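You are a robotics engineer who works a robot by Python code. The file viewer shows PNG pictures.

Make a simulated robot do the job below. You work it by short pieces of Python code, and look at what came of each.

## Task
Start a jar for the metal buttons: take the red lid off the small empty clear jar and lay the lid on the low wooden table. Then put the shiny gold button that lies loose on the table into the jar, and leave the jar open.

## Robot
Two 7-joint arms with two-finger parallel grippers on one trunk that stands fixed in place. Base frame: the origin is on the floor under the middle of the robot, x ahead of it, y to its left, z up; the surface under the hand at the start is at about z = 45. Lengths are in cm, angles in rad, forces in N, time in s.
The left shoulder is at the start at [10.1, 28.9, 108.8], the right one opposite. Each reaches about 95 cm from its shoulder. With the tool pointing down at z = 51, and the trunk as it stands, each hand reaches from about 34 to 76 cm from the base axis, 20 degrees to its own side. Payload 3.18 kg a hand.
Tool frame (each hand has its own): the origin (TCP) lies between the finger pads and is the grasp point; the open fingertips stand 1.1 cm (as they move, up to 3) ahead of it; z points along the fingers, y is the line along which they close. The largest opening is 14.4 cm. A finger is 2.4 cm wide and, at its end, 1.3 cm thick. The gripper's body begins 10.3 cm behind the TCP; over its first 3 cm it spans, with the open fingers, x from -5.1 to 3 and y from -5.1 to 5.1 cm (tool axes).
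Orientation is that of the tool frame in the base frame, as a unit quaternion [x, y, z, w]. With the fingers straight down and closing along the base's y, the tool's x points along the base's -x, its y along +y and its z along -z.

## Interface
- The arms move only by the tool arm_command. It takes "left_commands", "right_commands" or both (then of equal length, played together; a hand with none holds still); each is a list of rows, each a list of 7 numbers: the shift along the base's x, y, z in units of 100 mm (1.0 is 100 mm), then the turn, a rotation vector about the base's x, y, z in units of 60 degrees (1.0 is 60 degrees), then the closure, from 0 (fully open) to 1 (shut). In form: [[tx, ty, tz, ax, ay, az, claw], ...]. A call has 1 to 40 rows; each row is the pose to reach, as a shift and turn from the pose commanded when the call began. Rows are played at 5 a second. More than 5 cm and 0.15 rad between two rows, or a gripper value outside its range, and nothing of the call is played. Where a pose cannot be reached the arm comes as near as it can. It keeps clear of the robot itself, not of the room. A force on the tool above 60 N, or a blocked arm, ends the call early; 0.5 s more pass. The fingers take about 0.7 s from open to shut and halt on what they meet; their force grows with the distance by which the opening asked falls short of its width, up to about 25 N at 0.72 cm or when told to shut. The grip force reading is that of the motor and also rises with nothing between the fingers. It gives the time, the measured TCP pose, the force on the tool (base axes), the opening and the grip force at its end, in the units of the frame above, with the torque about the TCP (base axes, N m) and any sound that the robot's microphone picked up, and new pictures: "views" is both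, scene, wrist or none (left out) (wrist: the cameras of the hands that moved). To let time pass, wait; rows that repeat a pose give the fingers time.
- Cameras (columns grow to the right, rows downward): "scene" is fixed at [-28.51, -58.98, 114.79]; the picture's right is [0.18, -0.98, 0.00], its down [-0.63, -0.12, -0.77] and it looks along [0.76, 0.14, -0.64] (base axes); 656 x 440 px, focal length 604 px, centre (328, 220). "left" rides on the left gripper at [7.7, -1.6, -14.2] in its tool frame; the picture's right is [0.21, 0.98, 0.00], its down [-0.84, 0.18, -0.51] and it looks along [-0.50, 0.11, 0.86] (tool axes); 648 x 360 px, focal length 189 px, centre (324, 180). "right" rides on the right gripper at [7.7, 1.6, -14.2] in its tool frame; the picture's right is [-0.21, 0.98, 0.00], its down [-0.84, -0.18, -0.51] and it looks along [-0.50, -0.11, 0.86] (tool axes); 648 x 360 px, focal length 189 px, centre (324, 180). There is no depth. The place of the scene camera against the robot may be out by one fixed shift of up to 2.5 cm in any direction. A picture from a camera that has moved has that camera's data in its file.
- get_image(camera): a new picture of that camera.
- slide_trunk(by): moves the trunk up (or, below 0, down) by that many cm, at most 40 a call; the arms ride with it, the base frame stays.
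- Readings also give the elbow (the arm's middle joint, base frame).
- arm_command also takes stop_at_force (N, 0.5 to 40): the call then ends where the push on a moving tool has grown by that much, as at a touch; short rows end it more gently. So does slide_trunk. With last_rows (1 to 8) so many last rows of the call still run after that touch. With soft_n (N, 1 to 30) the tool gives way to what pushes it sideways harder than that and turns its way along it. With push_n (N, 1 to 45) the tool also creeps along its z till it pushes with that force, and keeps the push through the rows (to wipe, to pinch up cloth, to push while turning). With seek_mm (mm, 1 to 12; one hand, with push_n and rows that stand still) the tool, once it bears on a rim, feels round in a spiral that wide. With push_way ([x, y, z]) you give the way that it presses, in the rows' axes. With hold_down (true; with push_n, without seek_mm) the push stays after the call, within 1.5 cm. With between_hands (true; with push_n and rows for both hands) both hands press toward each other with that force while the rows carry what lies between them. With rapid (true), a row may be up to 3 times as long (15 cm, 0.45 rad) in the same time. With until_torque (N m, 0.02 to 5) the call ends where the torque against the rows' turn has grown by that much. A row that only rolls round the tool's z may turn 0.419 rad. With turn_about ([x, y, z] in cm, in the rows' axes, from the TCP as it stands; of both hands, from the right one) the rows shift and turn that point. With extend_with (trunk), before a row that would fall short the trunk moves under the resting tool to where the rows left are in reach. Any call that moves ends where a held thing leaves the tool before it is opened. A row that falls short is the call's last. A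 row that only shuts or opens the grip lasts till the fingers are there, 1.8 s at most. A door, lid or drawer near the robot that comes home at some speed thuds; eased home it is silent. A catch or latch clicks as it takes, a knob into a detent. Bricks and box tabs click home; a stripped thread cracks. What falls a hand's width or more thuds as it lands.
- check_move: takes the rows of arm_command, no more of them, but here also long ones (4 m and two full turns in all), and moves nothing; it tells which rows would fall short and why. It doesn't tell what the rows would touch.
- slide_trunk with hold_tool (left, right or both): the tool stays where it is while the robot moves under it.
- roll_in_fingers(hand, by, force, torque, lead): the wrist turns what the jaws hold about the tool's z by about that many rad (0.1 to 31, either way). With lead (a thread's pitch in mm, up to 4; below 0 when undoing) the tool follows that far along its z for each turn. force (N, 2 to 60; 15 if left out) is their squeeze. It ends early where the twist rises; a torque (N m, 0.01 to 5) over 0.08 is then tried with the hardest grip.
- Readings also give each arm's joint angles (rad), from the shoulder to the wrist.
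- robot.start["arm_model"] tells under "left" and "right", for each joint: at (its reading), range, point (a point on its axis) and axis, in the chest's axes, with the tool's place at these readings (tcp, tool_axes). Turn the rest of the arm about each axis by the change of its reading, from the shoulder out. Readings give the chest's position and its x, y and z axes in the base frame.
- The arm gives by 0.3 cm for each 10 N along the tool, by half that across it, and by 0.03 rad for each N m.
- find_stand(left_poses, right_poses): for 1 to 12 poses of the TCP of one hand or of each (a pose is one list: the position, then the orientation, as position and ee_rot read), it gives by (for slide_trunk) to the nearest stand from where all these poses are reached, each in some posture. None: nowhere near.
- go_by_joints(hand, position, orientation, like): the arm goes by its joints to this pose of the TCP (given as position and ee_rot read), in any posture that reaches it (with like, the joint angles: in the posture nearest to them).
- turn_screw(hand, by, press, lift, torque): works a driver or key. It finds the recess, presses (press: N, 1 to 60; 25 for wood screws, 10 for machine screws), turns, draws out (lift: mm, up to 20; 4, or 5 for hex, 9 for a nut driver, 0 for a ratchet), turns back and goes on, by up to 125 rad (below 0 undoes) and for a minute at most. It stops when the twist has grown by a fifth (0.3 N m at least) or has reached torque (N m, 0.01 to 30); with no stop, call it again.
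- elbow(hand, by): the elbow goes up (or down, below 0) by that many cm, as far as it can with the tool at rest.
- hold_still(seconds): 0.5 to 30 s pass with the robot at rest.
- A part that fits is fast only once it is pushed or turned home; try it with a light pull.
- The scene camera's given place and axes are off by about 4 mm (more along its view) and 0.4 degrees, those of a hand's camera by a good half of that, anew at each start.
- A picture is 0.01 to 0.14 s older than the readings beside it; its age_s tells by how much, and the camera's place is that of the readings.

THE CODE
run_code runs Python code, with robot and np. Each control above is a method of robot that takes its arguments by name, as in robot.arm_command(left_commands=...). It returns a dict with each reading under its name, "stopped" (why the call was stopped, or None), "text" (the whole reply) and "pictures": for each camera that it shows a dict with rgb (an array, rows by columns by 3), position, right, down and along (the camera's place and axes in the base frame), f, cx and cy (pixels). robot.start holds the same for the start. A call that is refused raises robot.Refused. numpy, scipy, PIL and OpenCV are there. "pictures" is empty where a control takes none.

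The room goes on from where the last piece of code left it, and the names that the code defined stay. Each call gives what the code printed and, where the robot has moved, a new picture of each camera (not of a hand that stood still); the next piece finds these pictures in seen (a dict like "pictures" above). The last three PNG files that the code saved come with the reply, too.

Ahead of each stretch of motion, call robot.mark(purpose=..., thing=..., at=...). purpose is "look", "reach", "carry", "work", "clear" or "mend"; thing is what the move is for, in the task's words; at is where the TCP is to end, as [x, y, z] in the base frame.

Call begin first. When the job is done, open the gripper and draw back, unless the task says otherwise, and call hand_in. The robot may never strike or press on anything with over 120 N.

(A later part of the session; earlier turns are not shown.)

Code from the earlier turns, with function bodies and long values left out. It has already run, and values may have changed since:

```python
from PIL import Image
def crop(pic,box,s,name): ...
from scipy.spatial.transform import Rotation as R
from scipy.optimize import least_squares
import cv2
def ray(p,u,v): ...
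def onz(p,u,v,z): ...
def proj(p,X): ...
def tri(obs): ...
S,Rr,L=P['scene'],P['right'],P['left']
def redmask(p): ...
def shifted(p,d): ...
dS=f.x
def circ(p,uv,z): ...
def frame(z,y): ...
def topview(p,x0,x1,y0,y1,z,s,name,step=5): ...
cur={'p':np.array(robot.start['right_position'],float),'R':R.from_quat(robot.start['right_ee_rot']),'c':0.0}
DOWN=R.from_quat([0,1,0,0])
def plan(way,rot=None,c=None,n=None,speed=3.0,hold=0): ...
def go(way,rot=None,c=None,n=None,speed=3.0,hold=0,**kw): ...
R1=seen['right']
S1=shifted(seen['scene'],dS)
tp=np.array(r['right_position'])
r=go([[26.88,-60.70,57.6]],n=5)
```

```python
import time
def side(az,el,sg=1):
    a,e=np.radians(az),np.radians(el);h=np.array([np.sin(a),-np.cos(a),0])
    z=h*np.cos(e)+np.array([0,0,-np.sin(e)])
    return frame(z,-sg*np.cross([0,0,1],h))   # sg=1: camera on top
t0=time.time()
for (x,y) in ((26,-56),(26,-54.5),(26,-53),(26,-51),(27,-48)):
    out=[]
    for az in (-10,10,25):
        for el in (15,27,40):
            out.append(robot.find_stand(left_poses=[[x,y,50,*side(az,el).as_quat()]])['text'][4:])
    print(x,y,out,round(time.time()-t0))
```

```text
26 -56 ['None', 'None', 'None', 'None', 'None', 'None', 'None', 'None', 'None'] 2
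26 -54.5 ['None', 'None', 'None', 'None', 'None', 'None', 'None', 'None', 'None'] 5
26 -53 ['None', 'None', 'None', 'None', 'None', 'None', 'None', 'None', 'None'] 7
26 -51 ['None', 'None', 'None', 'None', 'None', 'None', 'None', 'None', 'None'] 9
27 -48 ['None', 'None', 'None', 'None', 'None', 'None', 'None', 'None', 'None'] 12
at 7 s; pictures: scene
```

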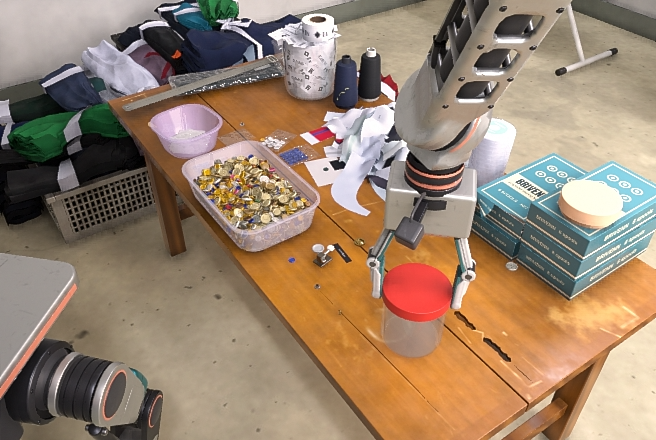

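```python
AM=robot.start['arm_model'];CP=np.array(robot.start['chest position']);CA=np.array(robot.start['chest axes']).T
def fk(h,q):
    m=AM[h];Rm=np.eye(3);t=np.zeros(3);pts=[]
    for i in range(7):
        p=np.array(m['point'][i]);a=np.array(m['axis'][i]);pts.append(CP+CA@(Rm@p+t))
        Ri=R.from_rotvec(a/np.linalg.norm(a)*(q[i]-m['at'][i])).as_matrix()
        t=Rm@(p-Ri@p)+t;Rm=Rm@Ri
    return CP+CA@(Rm@np.array(m['tcp'])+t),R.from_matrix(CA@Rm@np.array(m['tool_axes']).T),np.array(pts)
print(fk('right',r['right_joint angles'])[0],fk('right',r['right_joint angles'])[1].as_quat(),r['right_position'])
def ik(h,p,rot,q0,w=0.3):
    rg=np.array(AM[h]['range']);q0=np.clip(q0,rg[:,0]+.011,rg[:,1]-.011)
    def f(q):
        a,b,_=fk(h,q);return np.r_[a-p,30*(b*rot.inv()).as_rotvec(),w*(q-q0)]
    s=least_squares(f,q0,bounds=(rg[:,0]+.01,rg[:,1]-.01));return s.x,np.linalg.norm(s.fun[:6])
def follow(h,q,p1,r1,n=12):
    p0,r0,_=fk(h,q);rv=(r1*r0.inv()).as_rotvec();mx=0;E=0
    for s in np.linspace(0,1,n+1)[1:]:
        q2,e=ik(h,p0+(np.array(p1)-p0)*s,R.from_rotvec(rv*s)*r0,q);mx=max(mx,abs(q2-q).max());E=max(E,e);q=q2
    return q,round(mx,2),round(E,2)
qL=np.array(r['left_joint angles']);pL=np.array(r['left_position']);RL=R.from_quat(r['left_ee_rot'])
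def lrow(p,rot,c=0):return [float(v) for v in (*((np.array(p)-pL)/10),*((rot*RL.inv()).as_rotvec()/(np.pi/3)),c)]
for T in ([38,-28,68],[40,-30,72],[42,-25,70],[36,-33,72]):
  for az,el in ((0,0),(15,0),(-10,0),(0,10)):
    rot=side(az,el);zz=rot.as_matrix()[:,2];pre=np.array(T)-zz*10
    q,mx,E=follow('left',qL,pre,rot);q2,mx2,E2=follow('left',q,T,rot,4)
    print(T,az,el,rot.as_matrix()[:,0].round(1),q.round(2),mx,E,q2.round(2),E2,robot.check_move(left_commands=[lrow(pre,rot),lrow(T,rot)])['text'][:150])
```

```text
[ 26.99132049 -60.64755922  57.46762421] [-1.82350362e-04  9.99998935e-01  1.04273012e-03  1.00486511e-03] [27.04, -60.91, 57.52]
[38, -28, 68] 0 0 [0. 0. 1.] [ 0.41  0.2  -0.96  1.57 -1.43  0.74 -1.87] 0.18 0.0 [ 0.47 -0.04 -1.01  1.35 -1.47  0.67 -1.88] 0.0 every row is in reach
[38, -28, 68] 15 0 [0. 0. 1.] [ 0.18  0.18 -0.94  1.72 -1.53  0.42 -1.78] 0.46 0.01 [ 0.28 -0.06 -0.98  1.46 -1.55  0.38 -1.8 ] 0.0 every row is in reach
[38, -28, 68] -10 0 [0. 0. 1.] [ 0.58  0.16 -1.    1.4  -1.36  0.96 -1.98] 0.14 0.0 [ 0.6  -0.06 -1.06  1.21 -1.39  0.88 -1.98] 0.0 every row is in reach
[38, -28, 68] 0 10 [ 0.  -0.2  1. ] [ 0.55  0.28 -1.1   1.75 -1.82  0.6  -1.27] 0.15 0.0 [ 0.58  0.02 -1.15  1.48 -1.84  0.55 -1.3 ] 0.0 every row is in reach
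[40, -30, 72] 0 0 [0. 0. 1.] [ 0.49  0.17 -0.98  1.61 -1.52  0.7  -1.68] 0.16 0.0 [ 0.54 -0.08 -1.03  1.37 -1.55  0.64 -1.7 ] 0.0 every row is in reach
[40, -30, 72] 15 0 [0. 0. 1.] [ 0.36  0.21 -1.09  1.78 -1.77  0.24 -1.3 ] 0.3 0.02 [ 0.45 -0.05 -1.12  1.5  -1.74  0.22 -1.35] 0.0 every row is in reach
[40, -30, 72] -10 0 [0. 0. 1.] [ 0.64  0.13 -1.    1.44 -1.4   0.93 -1.84] 0.13 0.0 [ 0.66 -0.1  -1.05  1.24 -1.44  0.85 -1.85] 0.0 every row is in reach
[40, -30, 72] 0 10 [ 0.  -0.2  1. ] [ 0.62  0.23 -1.1   1.77 -1.94  0.64 -1.09] 0.14 0.0 [ 0.65 -0.03 -1.15  1.49 -1.96  0.58 -1.14] 0.0 every row is in reach
[42, -25, 70] 0 0 [0. 0. 1.] [ 0.49  0.25 -0.93  1.59 -1.39  0.78 -1.83] 0.15 0.0 [ 0.54  0.02 -1.    1.39 -1.44  0.7  -1.82] 0.0 every row is in reach
[42, -25, 70] 15 0 [0. 0. 1.] [ 0.26  0.25 -0.91  1.77 -1.55  0.44 -1.65] 0.31 0.01 [ 0.37  0.01 -0.97  1.53 -1.6   0.39 -1.63] 0.0 every row is in reach
[42, -25, 70] -10 0 [0. 0. 1.] [ 0.65  0.22 -0.98  1.4  -1.31  1.02 -1.97] 0.13 0.0 [ 0.67  0.   -1.04  1.25 -1.36  0.92 -1.95] 0.0 every row is in reach
[42, -25, 70] 0 10 [ 0.  -0.2  1. ] [ 0.61  0.33 -1.05  1.76 -1.73  0.67 -1.31] 0.14 0.0 [ 0.65  0.08 -1.11  1.51 -1.79  0.61 -1.3 ] 0.0 every row is in reach
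[36, -33, 72] 0 0 [0. 0. 1.] [ 0.43  0.12 -1.04  1.64 -1.61  0.62 -1.61] 0.17 0.0 [ 0.48 -0.13 -1.08  1.38 -1.63  0.57 -1.66] 0.0 every row is in reach
[36, -33, 72] 15 0 [0. 0. 1.] [ 0.35  0.18 -1.21  1.77 -2.15  0.13 -0.9 ] 0.29 0.01 [ 0.46 -0.08 -1.25  1.48 -2.12  0.08 -0.89] 0.0 every row is in reach
[36, -33, 72] -10 0 [0. 0. 1.] [ 0.58  0.09 -1.04  1.49 -1.48  0.85 -1.78] 0.14 0.0 [ 0.6  -0.15 -1.09  1.26 -1.51  0.78 -1.81] 0.0 every row is in reach
[36, -33, 72] 0 10 [ 0.  -0.2  1. ] [ 0.57  0.17 -1.14  1.8  -2.13  0.61 -0.96] 0.15 0.0 [ 0.6  -0.08 -1.19  1.49 -2.11  0.54 -1.02] 0.0 every row is in reach
at 7 s; pictures: scene
```

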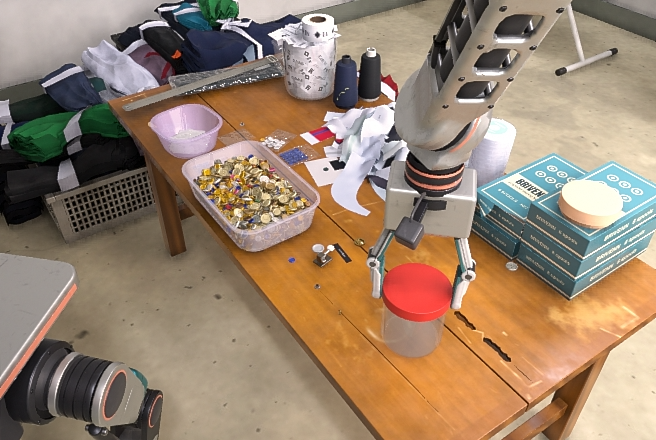

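```python
curR=cur;curL={'p':pL.copy(),'R':RL,'c':0.0}
def yaw(a):return R.from_rotvec([0,0,a])*DOWN
J=np.array([38,-35.0]);LR=side(-5,0);lz=LR.as_matrix()[:,2]
TL=np.array([*J,66.0]);pre=TL-lz*9
q,mx,E=follow('left',qL,pre,LR);q2,mx2,E2=follow('left',q,TL,LR,4);print(q.round(2),mx,E,q2.round(2),E2,fk('left',q2)[2].round(0))
print(robot.check_move(left_commands=[lrow(pre,LR),lrow(TL,LR)])['text'])
qR=np.array(r['right_joint angles'])
for a in (0,-1.57,-2):
    q,mx,E=follow('right',qR,[*J,72.6],yaw(a));print(a,q.round(2),mx,E)
print(fk('right',q)[2].round(0))
cur=curL;rl=plan([pre+[1,4,6],pre],rot=LR,c=0.1,n=24)
cur=curR;rr=plan([[27.5,-59.5,69],[*J,72.6]],rot=yaw(-1.57),n=24)
print(robot.check_move(left_commands=rl,right_commands=rr)['text'])
```

```text
[ 0.51 -0.04 -0.98  1.24 -1.43  0.85 -2.02] 0.19 0.0 [ 0.55 -0.28 -0.98  0.95 -1.42  0.82 -2.13] 0.0 [[ 10.  22. 109.]
 [ 10.  29. 109.]
 [ 13.  26.  99.]
 [ 22.  16.  76.]
 [ 28.   9.  71.]
 [ 40. -10.  66.]
 [ 40. -15.  66.]]
left hand would fall short: row 2 (row 2: the arm would meet the robot's body; short by 1.1 cm and 0.0 rad; the last pose is in reach with the trunk moved by -5.0 cm; with extend_with the robot looks for a place from which the rows are in reach)
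0 [ 0.76  1.25 -0.81  2.42  1.82 -1.96  1.68] 0.15 0.0
-1.57 [ 2.34  1.23 -2.56  2.38  1.72 -1.28  2.99] 1.57 2.06
-2 [ 2.34  1.35 -2.56  2.23  1.89 -1.22  2.99] 1.07 7.95
[[ 10. -21. 109.]
 [ 10. -29. 109.]
 [ 12. -39. 110.]
 [ 20. -64. 111.]
 [ 28. -59. 106.]
 [ 42. -43.  96.]
 [ 41. -42.  91.]]
right hand would fall short: row 21, 22, 23, 24 (row 21: joint 7 at its end (1 is at the shoulder); short by 1.1 cm and 0.052 rad; another posture of the arm reaches the last pose; with extend_with the robot looks for a place from which the rows are in reach)
at 7 s; pictures: scene
```

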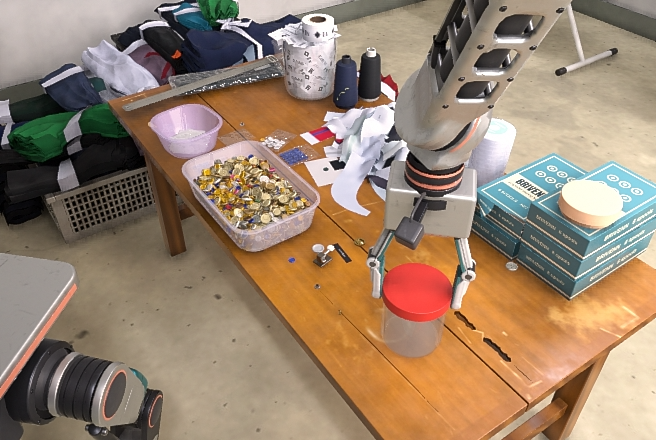

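```python
def rrow(p,rot,c=0.43):return [float(v) for v in (*((np.array(p)-curR['p'])/10),*((rot*curR['R'].inv()).as_rotvec()/(np.pi/3)),c)]
for J,z in (([44,-29],66),([47,-29],66),([46,-27],64),([50,-28],66)):
    LR=side(0,0);lz=LR.as_matrix()[:,2];TL=np.array([*J,z],float);pre=TL-lz*9
    q,mx,E=follow('left',qL,pre,LR);q2,mx2,E2=follow('left',q,TL,LR,4);print(J,z,q2.round(2),mx,E2)
    print('  ',robot.check_move(left_commands=[lrow(pre,LR),lrow(TL,LR),lrow(TL+lz*2,LR)])['text'])
    q,mx,E=follow('right',qR,[*J,z+6.6],yaw(-0.8));q2,_,E2=follow('right',q,[*J,z+12],yaw(-0.8),3);print('  ',q.round(2),q2.round(2),E2)
    print('  ',robot.check_move(right_commands=[rrow([*J,z+6.6],yaw(-.8)),rrow([*J,z+12],yaw(-.8))])['text'])
```

```text
[44, -29] 66 [ 0.58 -0.15 -0.93  1.06 -1.37  0.81 -2.09] 0.16 0.0
   every row is in reach
   [ 1.03  0.99 -1.01  2.26  1.9  -2.13  2.65] [ 1.19  1.02 -1.03  2.3   2.1  -2.21  2.75] 0.0
   every row is in reach
[47, -29] 66 [ 0.65 -0.19 -0.9   0.94 -1.34  0.87 -2.15] 0.15 0.0
   every row is in reach
   [ 1.07  0.95 -1.02  2.16  1.91 -2.13  2.6 ] [ 1.22  0.97 -1.04  2.2   2.1  -2.21  2.7 ] 0.0
   every row is in reach
[46, -27] 64 [ 0.61 -0.15 -0.9   0.96 -1.31  0.89 -2.2 ] 0.16 0.0
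   every row is in reach
   [ 1.04  0.91 -1.05  2.17  1.85 -2.12  2.64] [ 1.19  0.93 -1.07  2.22  2.04 -2.2   2.74] 0.0
   every row is in reach
[50, -28] 66 [ 0.71 -0.2  -0.88  0.84 -1.3   0.94 -2.21] 0.13 0.0
   left hand would fall short: row 3 (row 3: the arm would meet the robot's body; short by 0.9 cm and 0.0 rad; the last pose is in reach with the trunk moved by -5.0 cm; with extend_with the robot looks for a place from which the rows are in reach)
   [ 1.12  0.88 -1.04  2.06  1.92 -2.14  2.57] [ 1.27  0.91 -1.07  2.1   2.1  -2.22  2.67] 0.0
   every row is in reach
at 7 s; pictures: scene
```

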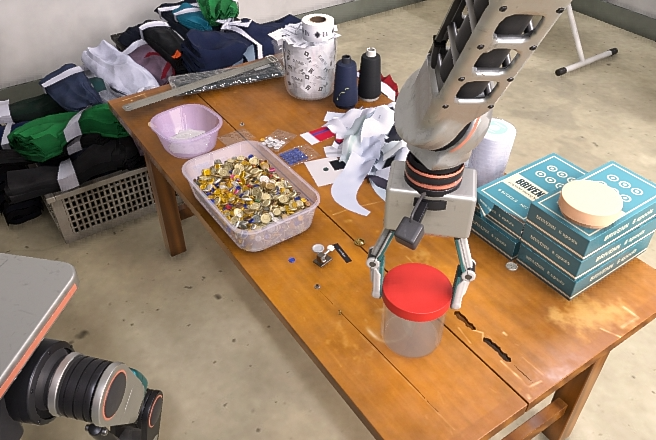

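```python
J=np.array([44,-29.0]);LR=side(0,0);lz=LR.as_matrix()[:,2];TL=np.array([*J,66.0]);pre=TL-lz*8.5
TR=np.array([*J,72.6]);RR=yaw(-0.7)
cur=curL;rl=plan([pre+[0.5,7,3],pre],rot=LR,c=0.12,n=25)
cur=curR;rr=plan([[28.5,-58,70],TR],rot=RR,n=25)
ck=robot.check_move(left_commands=rl,right_commands=rr)['text'];print(ck)
def show(r):print({k:r[k] for k in r if k not in('text','pictures','chest axes')})
if ck.startswith('every row'):
    robot.mark(purpose='carry',thing='small clear jar',at=TR.tolist())
    r=robot.arm_command(left_commands=rl,right_commands=rr);show(r)
    curL.update(p=pre.copy(),R=LR,c=0.12);curR.update(p=TR.copy(),R=RR)
```

```text
every row is in reach
{'stopped': None, 't': 12.8, 'left_position': [44.16, -20.41, 65.86], 'left_ee_rot': [0.501, -0.499, 0.499, 0.5], 'left_wrist_force': [-0.5, -0.3, 0.1], 'left_wrist_torque': [0.01, 0.01, 0.0], 'left_gripper_width': 12.68, 'left_finger_force': 0.0, 'left_joint angles': [0.539, 0.072, -0.939, 1.288, -1.328, 0.834, -2.028], 'left_elbow': [22.06, 29.37, 74.28], 'right_position': [44.01, -28.99, 72.76], 'right_ee_rot': [0.343, 0.939, 0.0, 0.0], 'right_wrist_force': [-0.3, 0.5, 0.0], 'right_wrist_torque': [-0.04, 0.0, 0.02], 'right_gripper_width': 9.04, 'right_finger_force': 24.3, 'right_joint angles': [0.902, 0.937, -0.853, 2.264, 1.95, -2.276, 2.604], 'right_elbow': [26.0, -57.09, 91.12], "left joints allow a turn about the tool's z of": [0.873, -6.283], "right joints allow a turn about the tool's z of": [0.349, -5.934], 'trunk travel left (down, up)': [-17.2, 19.8], 'chest position': [8.36, -0.07, 109.23]}
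at 13 s; pictures: scene, right, left
```

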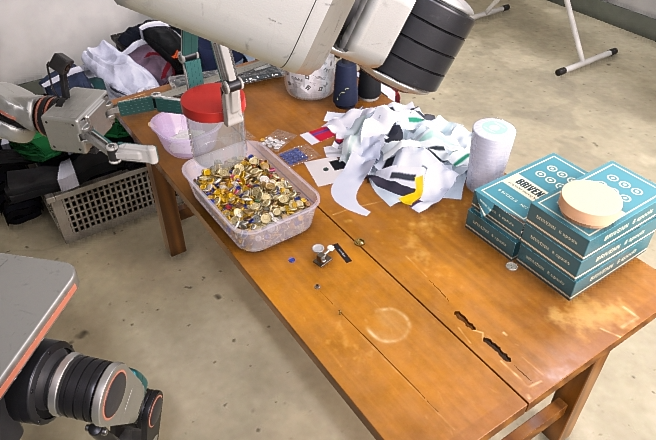

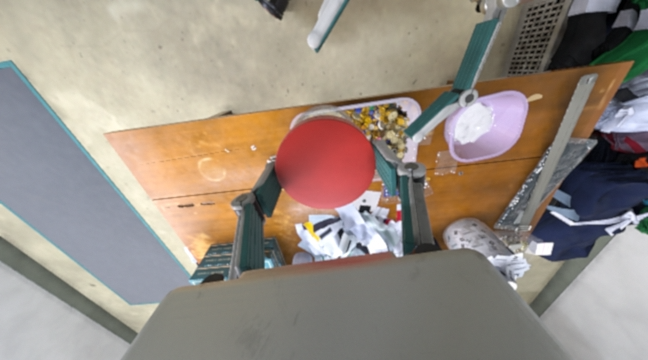

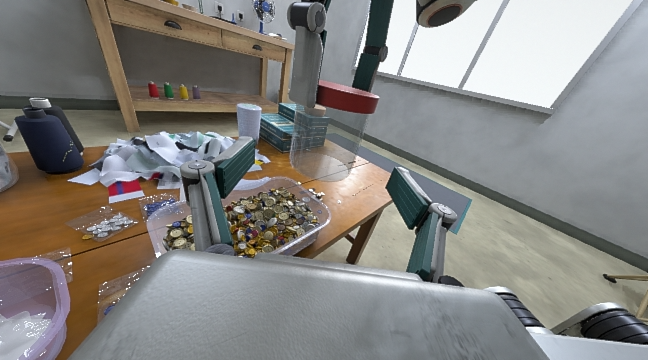

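```python
def overlay(p,box,s,name,circles,points=()):
    im=Image.fromarray(np.asarray(p['rgb']).astype(np.uint8)).crop(box);im=np.array(im.resize((im.width*s,im.height*s),Image.BICUBIC))
    for (x,y,z,rad) in circles:
        t=np.linspace(0,2*np.pi,48);uv=(proj(p,np.stack([x+rad*np.cos(t),y+rad*np.sin(t),0*t+z],1))-box[:2])*s
        for u,v in uv:cv2.circle(im,(int(u),int(v)),1,(0,255,0),-1)
    for X in points:
        u,v=(proj(p,X)[0]-box[:2])*s;cv2.circle(im,(int(u),int(v)),3,(255,0,255),-1)
    Image.fromarray(im).save(name)
x,y,z=r['right_position'];C=[(x,y,z-1.05,4.55),(x,y,z-2.75,4.55),(x,y,z-10.6,4.2)]
lp=np.array(r['left_position']);tips=[lp+[sx*6.34,-1.75,sz*1.2] for sx in(-1,1) for sz in(-1,1)]
overlay(seen['left'],(220,50,440,220),5,'a.png',C,tips);overlay(shifted(seen['scene'],dS),(100,60,280,190),6,'b.png',C,tips)
```

```text
at 13 s; pictures: a.png, b.png
```

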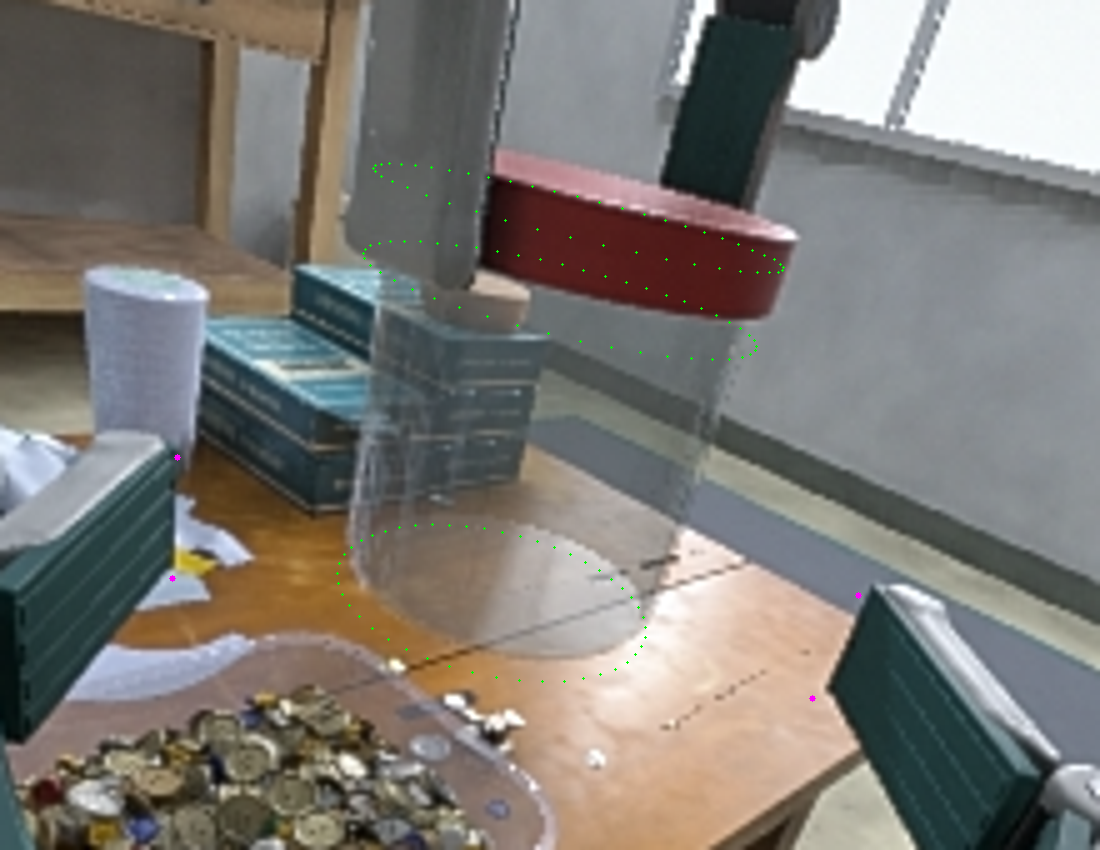

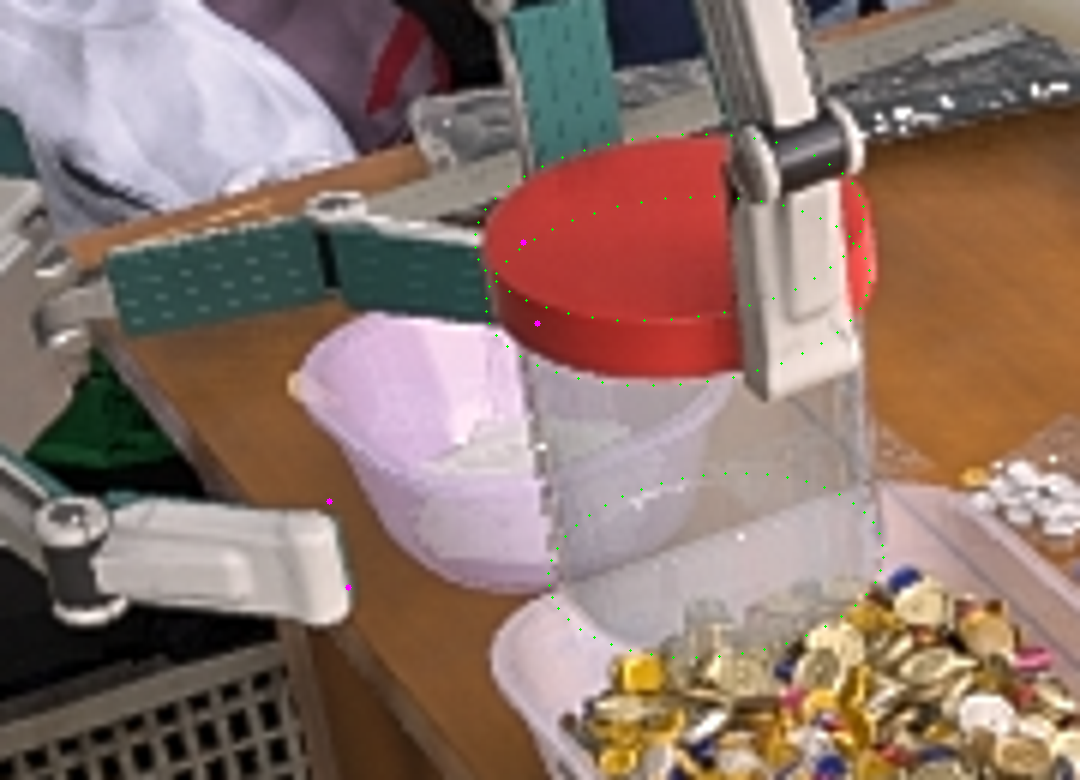

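```python
def go(h,way,rot=None,c=None,n=None,speed=3.0,hold=0,**kw):
    global cur
    cur=curL if h=='left' else curR
    rows=plan(way,rot,c,n,speed,hold)
    r=robot.arm_command(**{h+'_commands':rows},**kw)
    if r['stopped']:
        cur['p']=np.array(r[h+'_position'],float);cur['R']=R.from_quat(r[h+'_ee_rot'])
    else:
        cur['p']=np.array(way[-1],float)
        if rot is not None:cur['R']=rot
    cur['c']=rows[-1][6];show(r);return r
TL=np.array([43.92,-28.9,66.4])
robot.mark(purpose='reach',thing='small clear jar',at=TL.tolist())
r=go('left',[TL],c=0.22,speed=2.5)
r=go('left',[TL],c=0.52,n=5,hold=1)
```

```text
{'stopped': None, 't': 15.3, 'left_position': [43.96, -28.89, 66.27], 'left_ee_rot': [0.499, -0.499, 0.5, 0.501], 'left_wrist_force': [-0.6, -0.2, 0.1], 'left_wrist_torque': [0.01, -0.01, 0.0], 'left_gripper_width': 11.28, 'left_finger_force': 0.0, 'left_joint angles': [0.658, -0.091, -1.096, 1.072, -1.101, 0.709, -2.142], 'left_elbow': [25.82, 22.99, 76.27], 'right_position': [44.01, -28.98, 72.77], 'right_ee_rot': [0.343, 0.939, 0.0, 0.0], 'right_wrist_force': [-0.6, -0.4, -1.1], 'right_wrist_torque': [-0.01, 0.0, -0.05], 'right_gripper_width': 9.04, 'right_finger_force': 24.0, 'right_joint angles': [0.897, 0.935, -0.853, 2.26, 1.948, -2.274, 2.601], 'right_elbow': [26.13, -56.8, 91.23], "left joints allow a turn about the tool's z of": [0.0, -6.283], 'trunk travel left (down, up)': [-17.2, 19.8], 'chest position': [8.2, -0.03, 109.13]}
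{'stopped': None, 't': 17.2, 'left_position': [43.96, -28.88, 66.27], 'left_ee_rot': [0.499, -0.499, 0.5, 0.502], 'left_wrist_force': [0.5, 0.2, -1.2], 'left_mean force': [0.13, 0.22, 0.06], 'left_wrist_torque': [0.01, 0.02, 0.02], 'left_gripper_width': 8.13, 'left_finger_force': 24.4, 'left_joint angles': [0.658, -0.091, -1.096, 1.07, -1.101, 0.709, -2.142], 'left_elbow': [25.82, 22.99, 76.27], 'right_position': [44.0, -29.0, 72.74], 'right_ee_rot': [0.343, 0.939, 0.0, 0.0], 'right_wrist_force': [0.2, 0.6, -0.8], 'right_mean force': [-0.14, -0.2, -0.48], 'right_wrist_torque': [0.01, -0.02, -0.01], 'right_gripper_width': 9.04, 'right_finger_force': 24.1, 'right_joint angles': [0.897, 0.935, -0.853, 2.26, 1.946, -2.274, 2.601], 'right_elbow': [26.26, -56.68, 91.22], "left joints allow a turn about the tool's z of": [0.0, -6.283], 'trunk travel left (down, up)': [-17.2, 19.8], 'chest position': [8.2, -0.02, 109.13]}
at 17 s; pictures: scene, left
```

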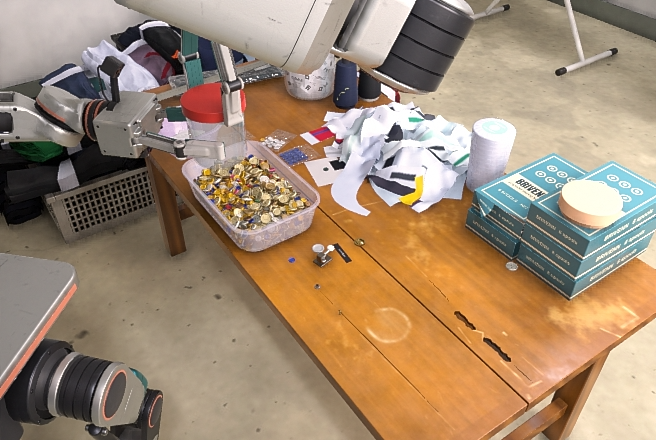

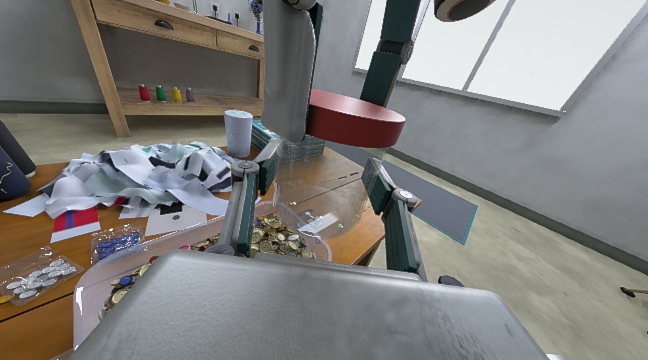

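```python
Lb=seen['left']
robot.mark(purpose='work',thing='red lid',at=[44,-29,72.75])
r=go('right',[[44,-29,72.75]],rot=yaw(0.2),n=8,hold=0)
crop(robot.get_image(camera='left')['pictures']['left'],(230,50,450,270),4,'a.png')
```

```text
{'stopped': None, 't': 19.3, 'left_position': [43.89, -29.04, 66.23], 'left_ee_rot': [0.507, -0.493, 0.507, 0.493], 'left_wrist_force': [-0.7, -1.1, 0.7], 'left_wrist_torque': [0.1, -0.03, 0.72], 'left_gripper_width': 7.96, 'left_finger_force': 20.1, 'left_joint angles': [0.641, -0.087, -1.093, 1.096, -1.105, 0.665, -2.126], 'left_elbow': [25.13, 22.88, 75.9], 'right_position': [44.03, -28.93, 72.71], 'right_ee_rot': [-0.095, 0.995, 0.002, 0.001], 'right_wrist_force': [0.1, 2.6, 0.6], 'right_wrist_torque': [0.05, -0.01, -0.7], 'right_gripper_width': 8.95, 'right_finger_force': 22.1, 'right_joint angles': [0.812, 0.883, -0.74, 2.265, 1.995, -2.402, 1.766], 'right_elbow': [25.06, -55.78, 89.02], "right joints allow a turn about the tool's z of": [1.396, -4.887], 'trunk travel left (down, up)': [-17.2, 19.8], 'chest position': [8.26, 0.02, 109.26]}
at 19 s; pictures: scene, right, left, a.png
```

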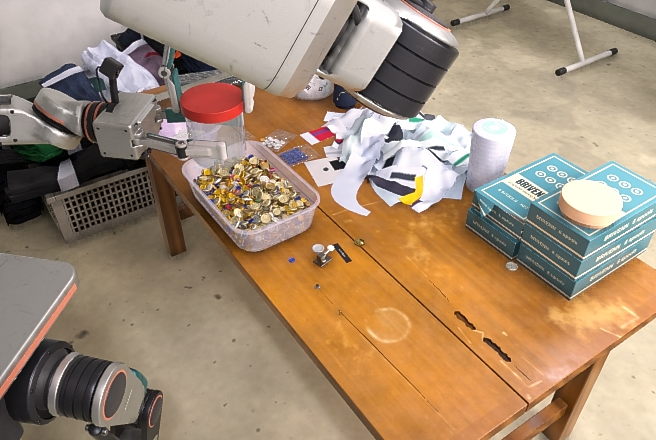

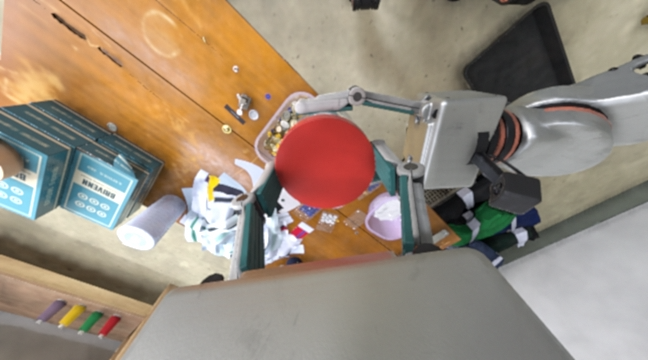

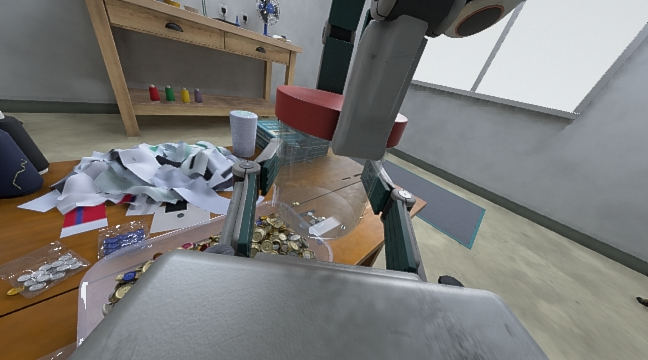

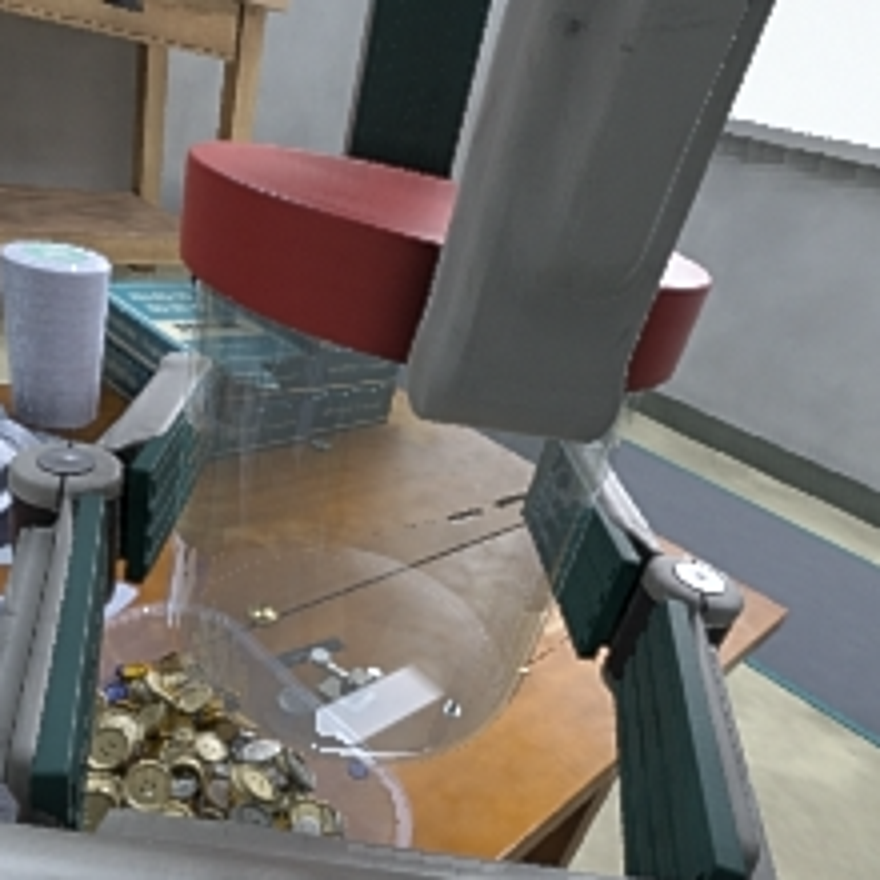

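```python
Lc=robot.get_image(camera='left')['pictures']['left']
robot.mark(purpose='work',thing='red lid',at=[44,-29,73.75])
r=go('right',[[44,-29,73.75]],c=0.5,n=5,stop_at_force=20)
crop(robot.get_image(camera='left')['pictures']['left'],(230,50,450,270),4,'a.png')
```

```text
{'stopped': None, 't': 20.6, 'left_position': [43.88, -29.04, 66.27], 'left_ee_rot': [0.5, -0.5, 0.5, 0.5], 'left_wrist_force': [-0.1, -1.0, -0.2], 'left_wrist_torque': [0.1, 0.03, 0.01], 'left_gripper_width': 7.96, 'left_finger_force': 20.8, 'left_joint angles': [0.661, -0.091, -1.101, 1.077, -1.105, 0.7, -2.128], 'left_elbow': [25.75, 22.8, 76.1], 'right_position': [44.07, -29.07, 73.74], 'right_ee_rot': [-0.106, 0.994, 0.001, 0.002], 'right_wrist_force': [0.3, 1.7, -0.7], 'right_wrist_torque': [0.04, -0.02, -0.03], 'right_gripper_width': 8.95, 'right_finger_force': 22.4, 'right_joint angles': [0.846, 0.895, -0.75, 2.271, 2.033, -2.409, 1.763], 'right_elbow': [26.0, -55.57, 89.93], "right joints allow a turn about the tool's z of": [1.396, -5.061], 'trunk travel left (down, up)': [-17.2, 19.8], 'chest position': [8.26, 0.01, 109.26], 'heard': 'pop'}
at 21 s; pictures: scene, right, left, a.png
```

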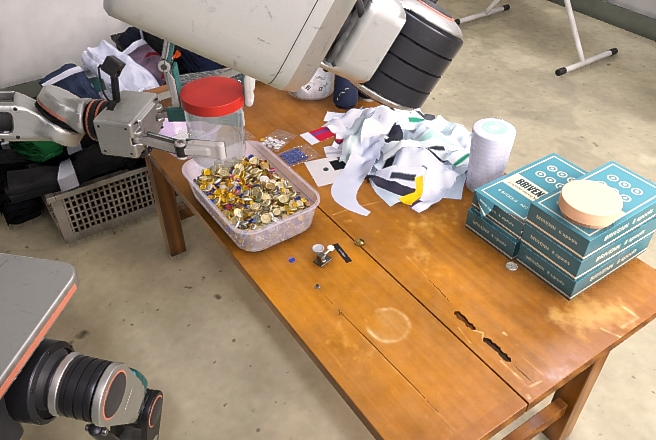

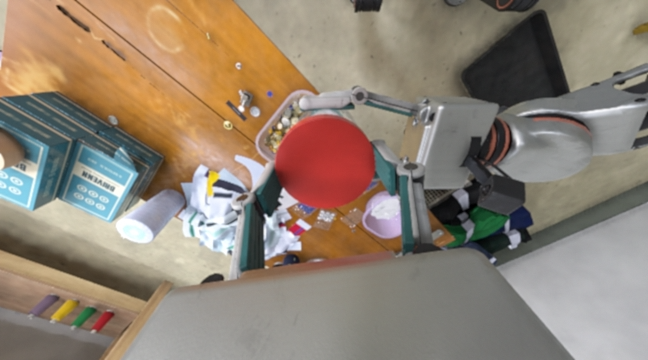

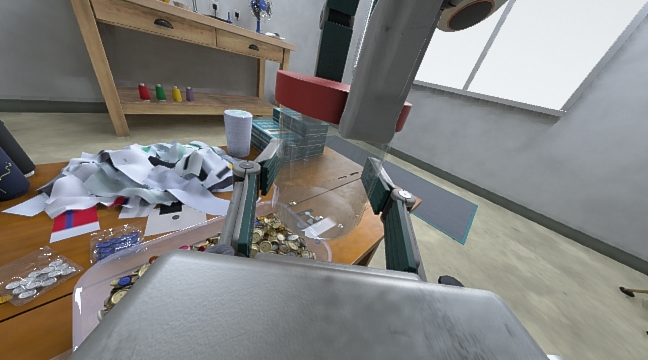

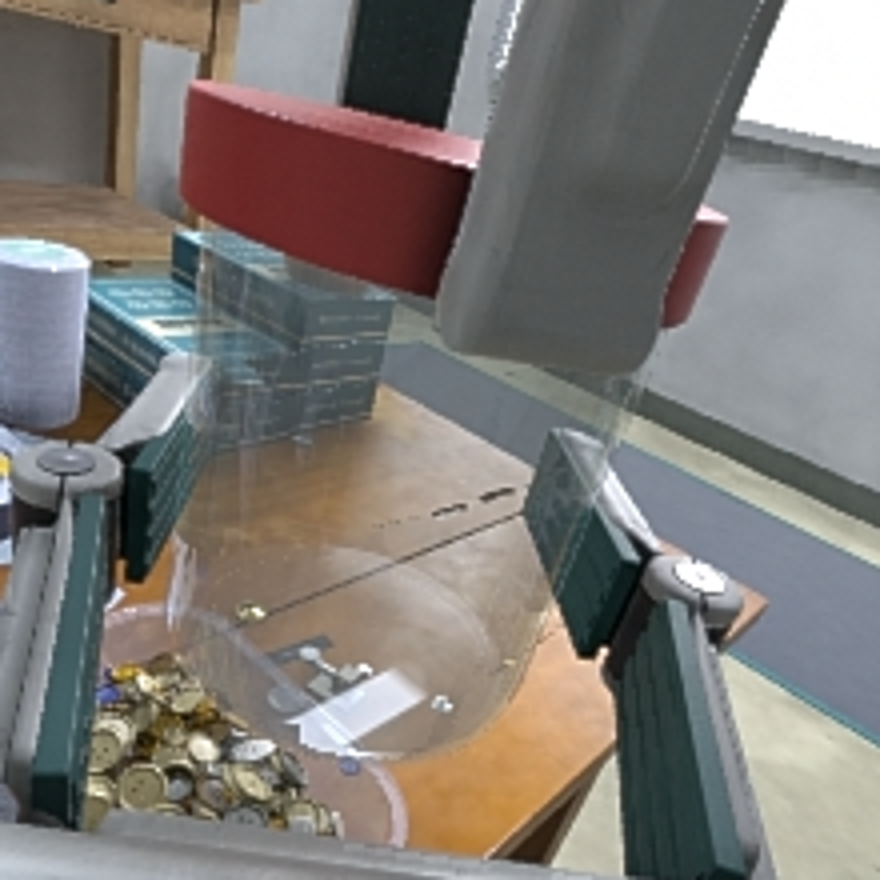

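```python
LP=np.array([41.5,-63.0])
way=[[44,-29,76.2],[44,-29,78],[43.5,-42,77],[*LP,63],[*LP,49]]
cur=curR;ck=robot.check_move(right_commands=plan(way,rot=yaw(0),speed=3.8))['text'];print(ck)
if ck.startswith('every row'):
    robot.mark(purpose='carry',thing='red lid',at=[*LP,47.6])
    r=go('right',way,rot=yaw(0),speed=3.8)
    if not r['stopped']:
        r=go('right',[[*LP,47.1]],n=7,stop_at_force=3)
crop(robot.get_image(camera='scene')['pictures']['scene'],(350,190,520,330),6,'b.png')
```

```text
every row is in reach
{'stopped': None, 't': 25.6, 'left_position': [43.98, -28.85, 66.2], 'left_ee_rot': [0.5, -0.498, 0.501, 0.501], 'left_wrist_force': [0.2, 0.7, -0.1], 'left_wrist_torque': [0.03, 0.04, -0.04], 'left_gripper_width': 7.96, 'left_finger_force': 20.0, 'left_joint angles': [0.656, -0.093, -1.096, 1.068, -1.101, 0.709, -2.143], 'left_elbow': [25.84, 22.83, 75.94], 'right_position': [41.38, -62.96, 48.99], 'right_ee_rot': [-0.002, 1.0, 0.0, -0.002], 'right_wrist_force': [0.1, 0.6, 0.8], 'right_wrist_torque': [-0.01, -0.01, 0.01], 'right_gripper_width': 8.95, 'right_finger_force': 22.2, 'right_joint angles': [0.124, 0.798, 0.056, 1.386, 1.307, -1.628, 0.309], 'right_elbow': [10.18, -54.69, 83.1], "right joints allow a turn about the tool's z of": [3.316, -3.316], 'trunk travel left (down, up)': [-17.2, 19.8], 'chest position': [8.15, 0.0, 109.32]}
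{'stopped': "stopped in row 7 (right hand): the force on the tool changed by as much as was asked; the commanded pose now lies on the row's line, as far along as the tool got", 't': 27.4, 'left_position': [43.97, -28.86, 66.21], 'left_ee_rot': [0.499, -0.5, 0.499, 0.501], 'left_wrist_force': [-0.7, 0.3, -0.6], 'left_wrist_torque': [0.03, 0.03, 0.0], 'left_gripper_width': 7.96, 'left_finger_force': 20.3, 'left_joint angles': [0.656, -0.093, -1.096, 1.068, -1.101, 0.709, -2.143], 'left_elbow': [25.84, 22.83, 75.94], 'right_position': [41.56, -63.0, 47.57], 'right_ee_rot': [-0.002, 1.0, 0.0, -0.002], 'right_wrist_force': [-0.7, 0.7, 1.4], 'right_wrist_torque': [0.03, 0.0, 0.03], 'right_gripper_width': 8.95, 'right_finger_force': 22.6, 'right_joint angles': [0.147, 0.78, 0.038, 1.337, 1.281, -1.593, 0.274], 'right_elbow': [10.51, -54.52, 82.47], "right joints allow a turn about the tool's z of": [3.316, -3.316], 'trunk travel left (down, up)': [-17.2, 19.7], 'chest position': [8.14, 0.0, 109.31], 'stopped in row 7 (right hand)': "the force on the tool changed by as much as was asked; the commanded pose now lies on the row's line, as far along as the tool got"}
at 27 s; pictures: scene, right, left, b.png
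```

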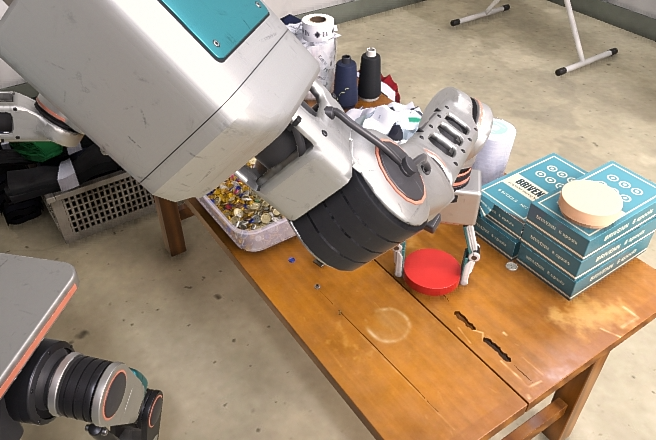

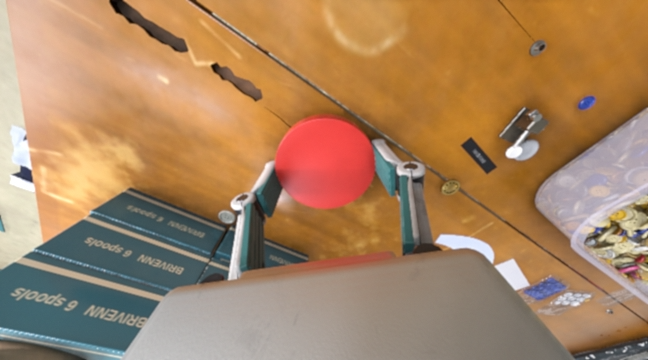

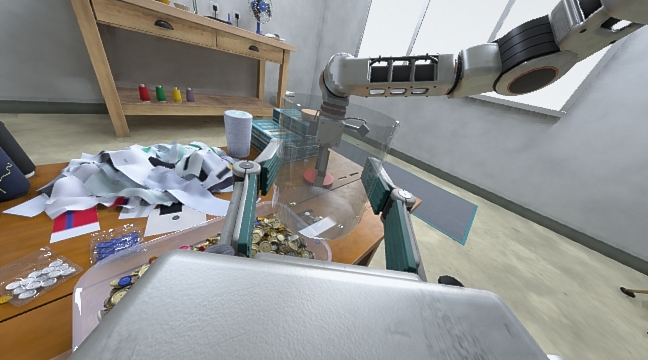

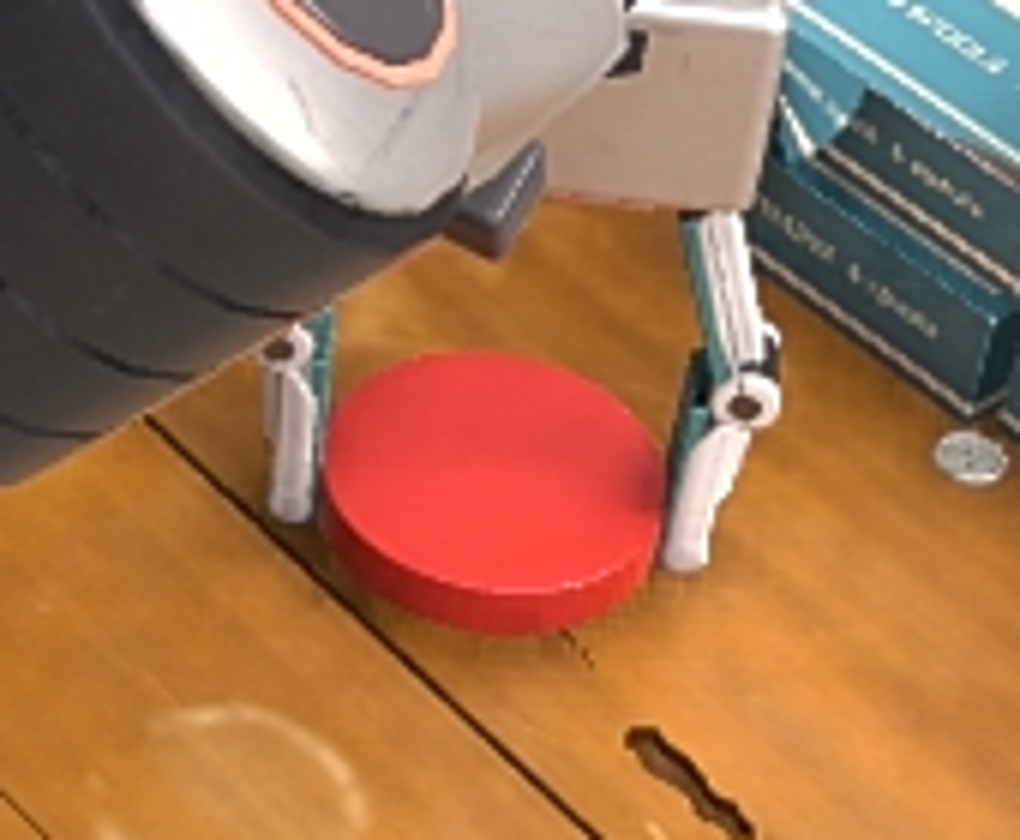

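```python
R2=seen['right'];L2=seen['left']
crop(R2,(430,167,470,207),20,'a.png')
overlay(L2,(240,70,430,260),5,'b.png',[(43.9,-29,71.75,4.15),(43.9,-29,62.5,4.1)])
topview(R2,41,53,-57,-43,45.2,60,'c.png',step=1)
```

```text
at 27 s; pictures: a.png, b.png, c.png
```

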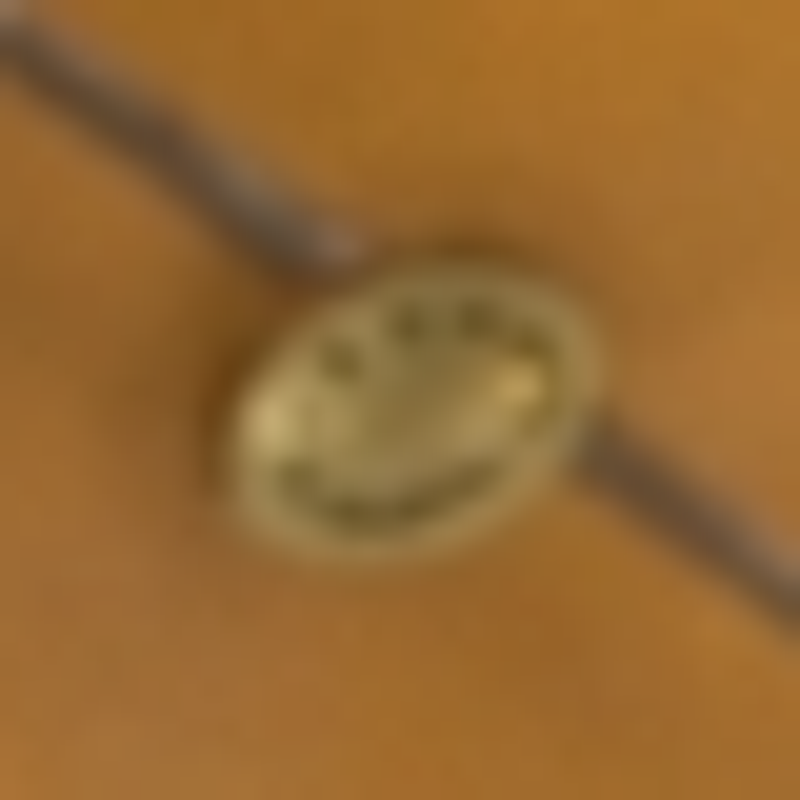

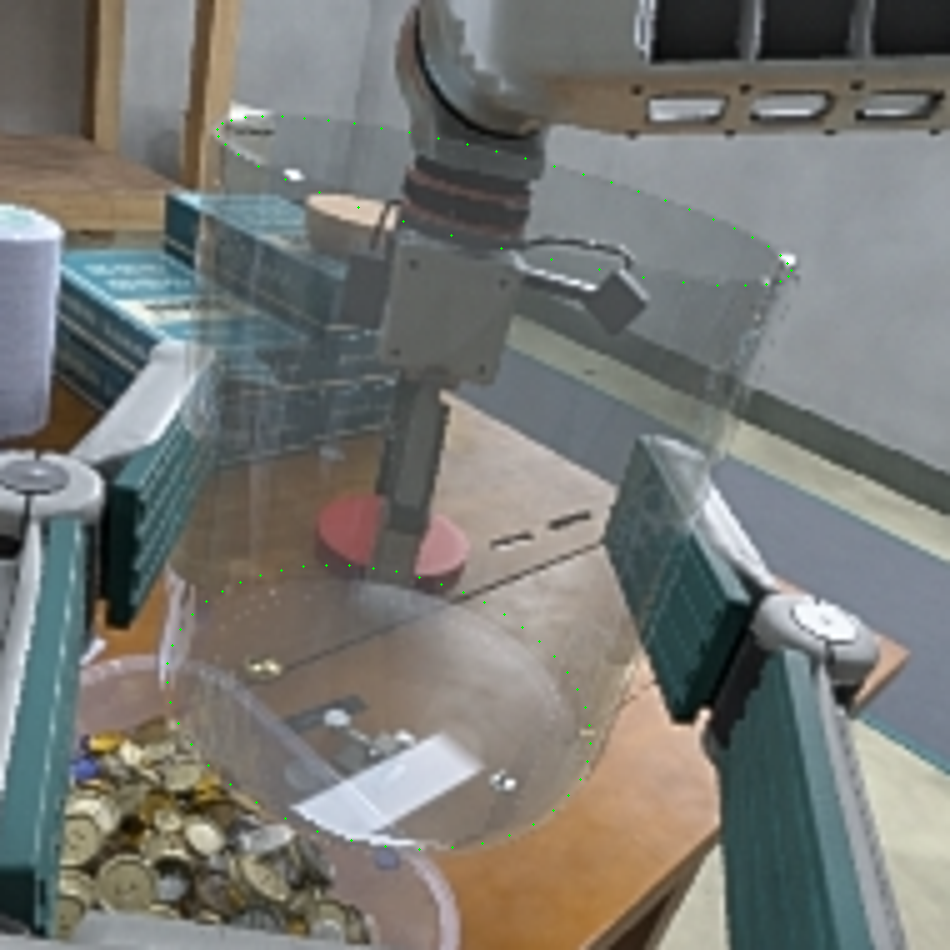

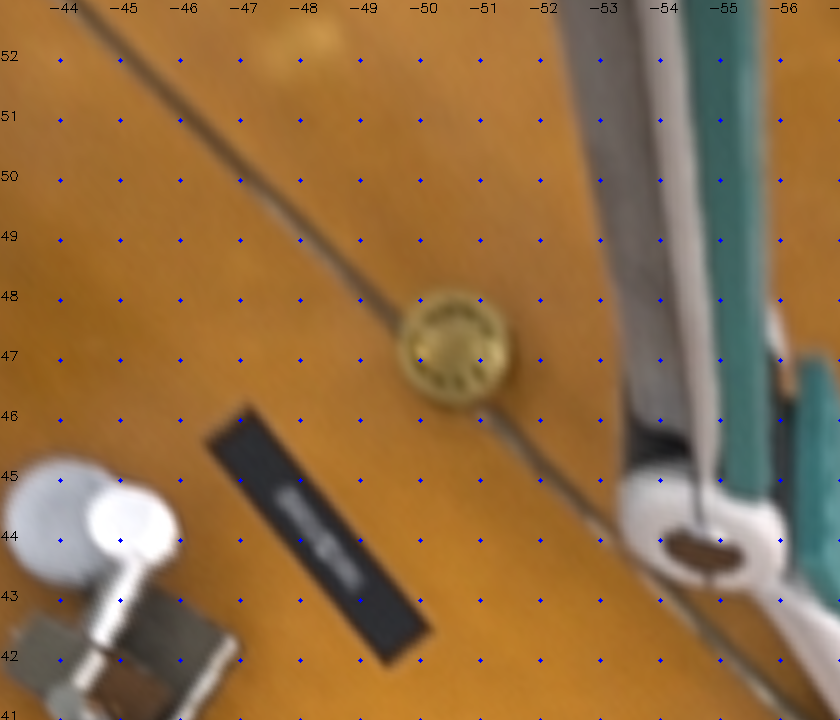

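```python
robot.mark(purpose='clear',thing='red lid',at=[41.5,-63,51])
curR['p']=np.array([41.5,-63,47.55]);curR['R']=yaw(0)
r=robot.arm_command(right_commands=[[0,0,0,0,0,0,0.26]]);curR['c']=0.26;print(r['right_gripper_width'],r['right_position'],r['stopped'])
B=np.array([47.05,-50.7])
cur=curR;rows=plan([[41.5,-63,54.5],[*B,54.5],[*B,50.3]],rot=yaw(-0.4),n=14)
for i,row in enumerate(rows):row[6]=float(np.interp(i,[3,11],[0.26,0.75]))
print(np.round(rows,2)[:6])
robot.mark(purpose='reach',thing='shiny gold button',at=[*B,48.0])
r=robot.arm_command(right_commands=rows);show(r);curR.update(p=np.array([*B,50.3]),R=yaw(-0.4),c=0.75)
R3=robot.get_image(camera='right')['pictures']['right']
def tippts(r,dz,h='right'):
    Rm=R.from_quat(r[h+'_ee_rot']);w=r[h+'_gripper_width']/2
    return [np.array(r[h+'_position'])+Rm.apply([sx*1.2,sy*w,dz]) for sy in(-1,1) for sx in(-1,1)]
overlay(R3,(275,110,385,210),9,'a.png',[(*B,45.25,0.95)],tippts(r,3.0))
```

```text
10.62 [41.42, -62.99, 47.65] None
[[ 0.    0.    0.03  0.    0.   -0.    0.26]
 [ 0.    0.    0.11  0.    0.   -0.02  0.26]
 [ 0.    0.    0.23  0.    0.   -0.04  0.26]
 [ 0.01  0.02  0.4   0.    0.   -0.07  0.26]
 [ 0.05  0.11  0.58  0.    0.   -0.11  0.32]
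 [ 0.13  0.3   0.66  0.    0.   -0.15  0.38]]
{'stopped': None, 't': 31.3, 'left_position': [43.99, -28.85, 66.2], 'left_ee_rot': [0.499, -0.499, 0.5, 0.502], 'left_wrist_force': [-0.9, 0.4, -0.2], 'left_wrist_torque': [0.0, 0.0, 0.01], 'left_gripper_width': 7.96, 'left_finger_force': 20.8, 'left_joint angles': [0.656, -0.093, -1.096, 1.066, -1.1, 0.71, -2.145], 'left_elbow': [25.56, 22.67, 76.19], 'right_position': [47.16, -50.68, 50.44], 'right_ee_rot': [0.199, 0.98, 0.0, -0.001], 'right_wrist_force': [0.7, 0.3, 0.7], 'right_wrist_torque': [0.02, 0.01, -0.04], 'right_gripper_width': 3.62, 'right_finger_force': 0.0, 'right_joint angles': [0.269, 0.684, -0.126, 1.548, 1.251, -1.808, 1.049], 'right_elbow': [13.77, -51.61, 80.21], "right joints allow a turn about the tool's z of": [2.269, -4.014], 'trunk travel left (down, up)': [-17.2, 19.7], 'chest position': [8.13, 0.0, 109.34]}
at 31 s; pictures: scene, right, left, a.png
```

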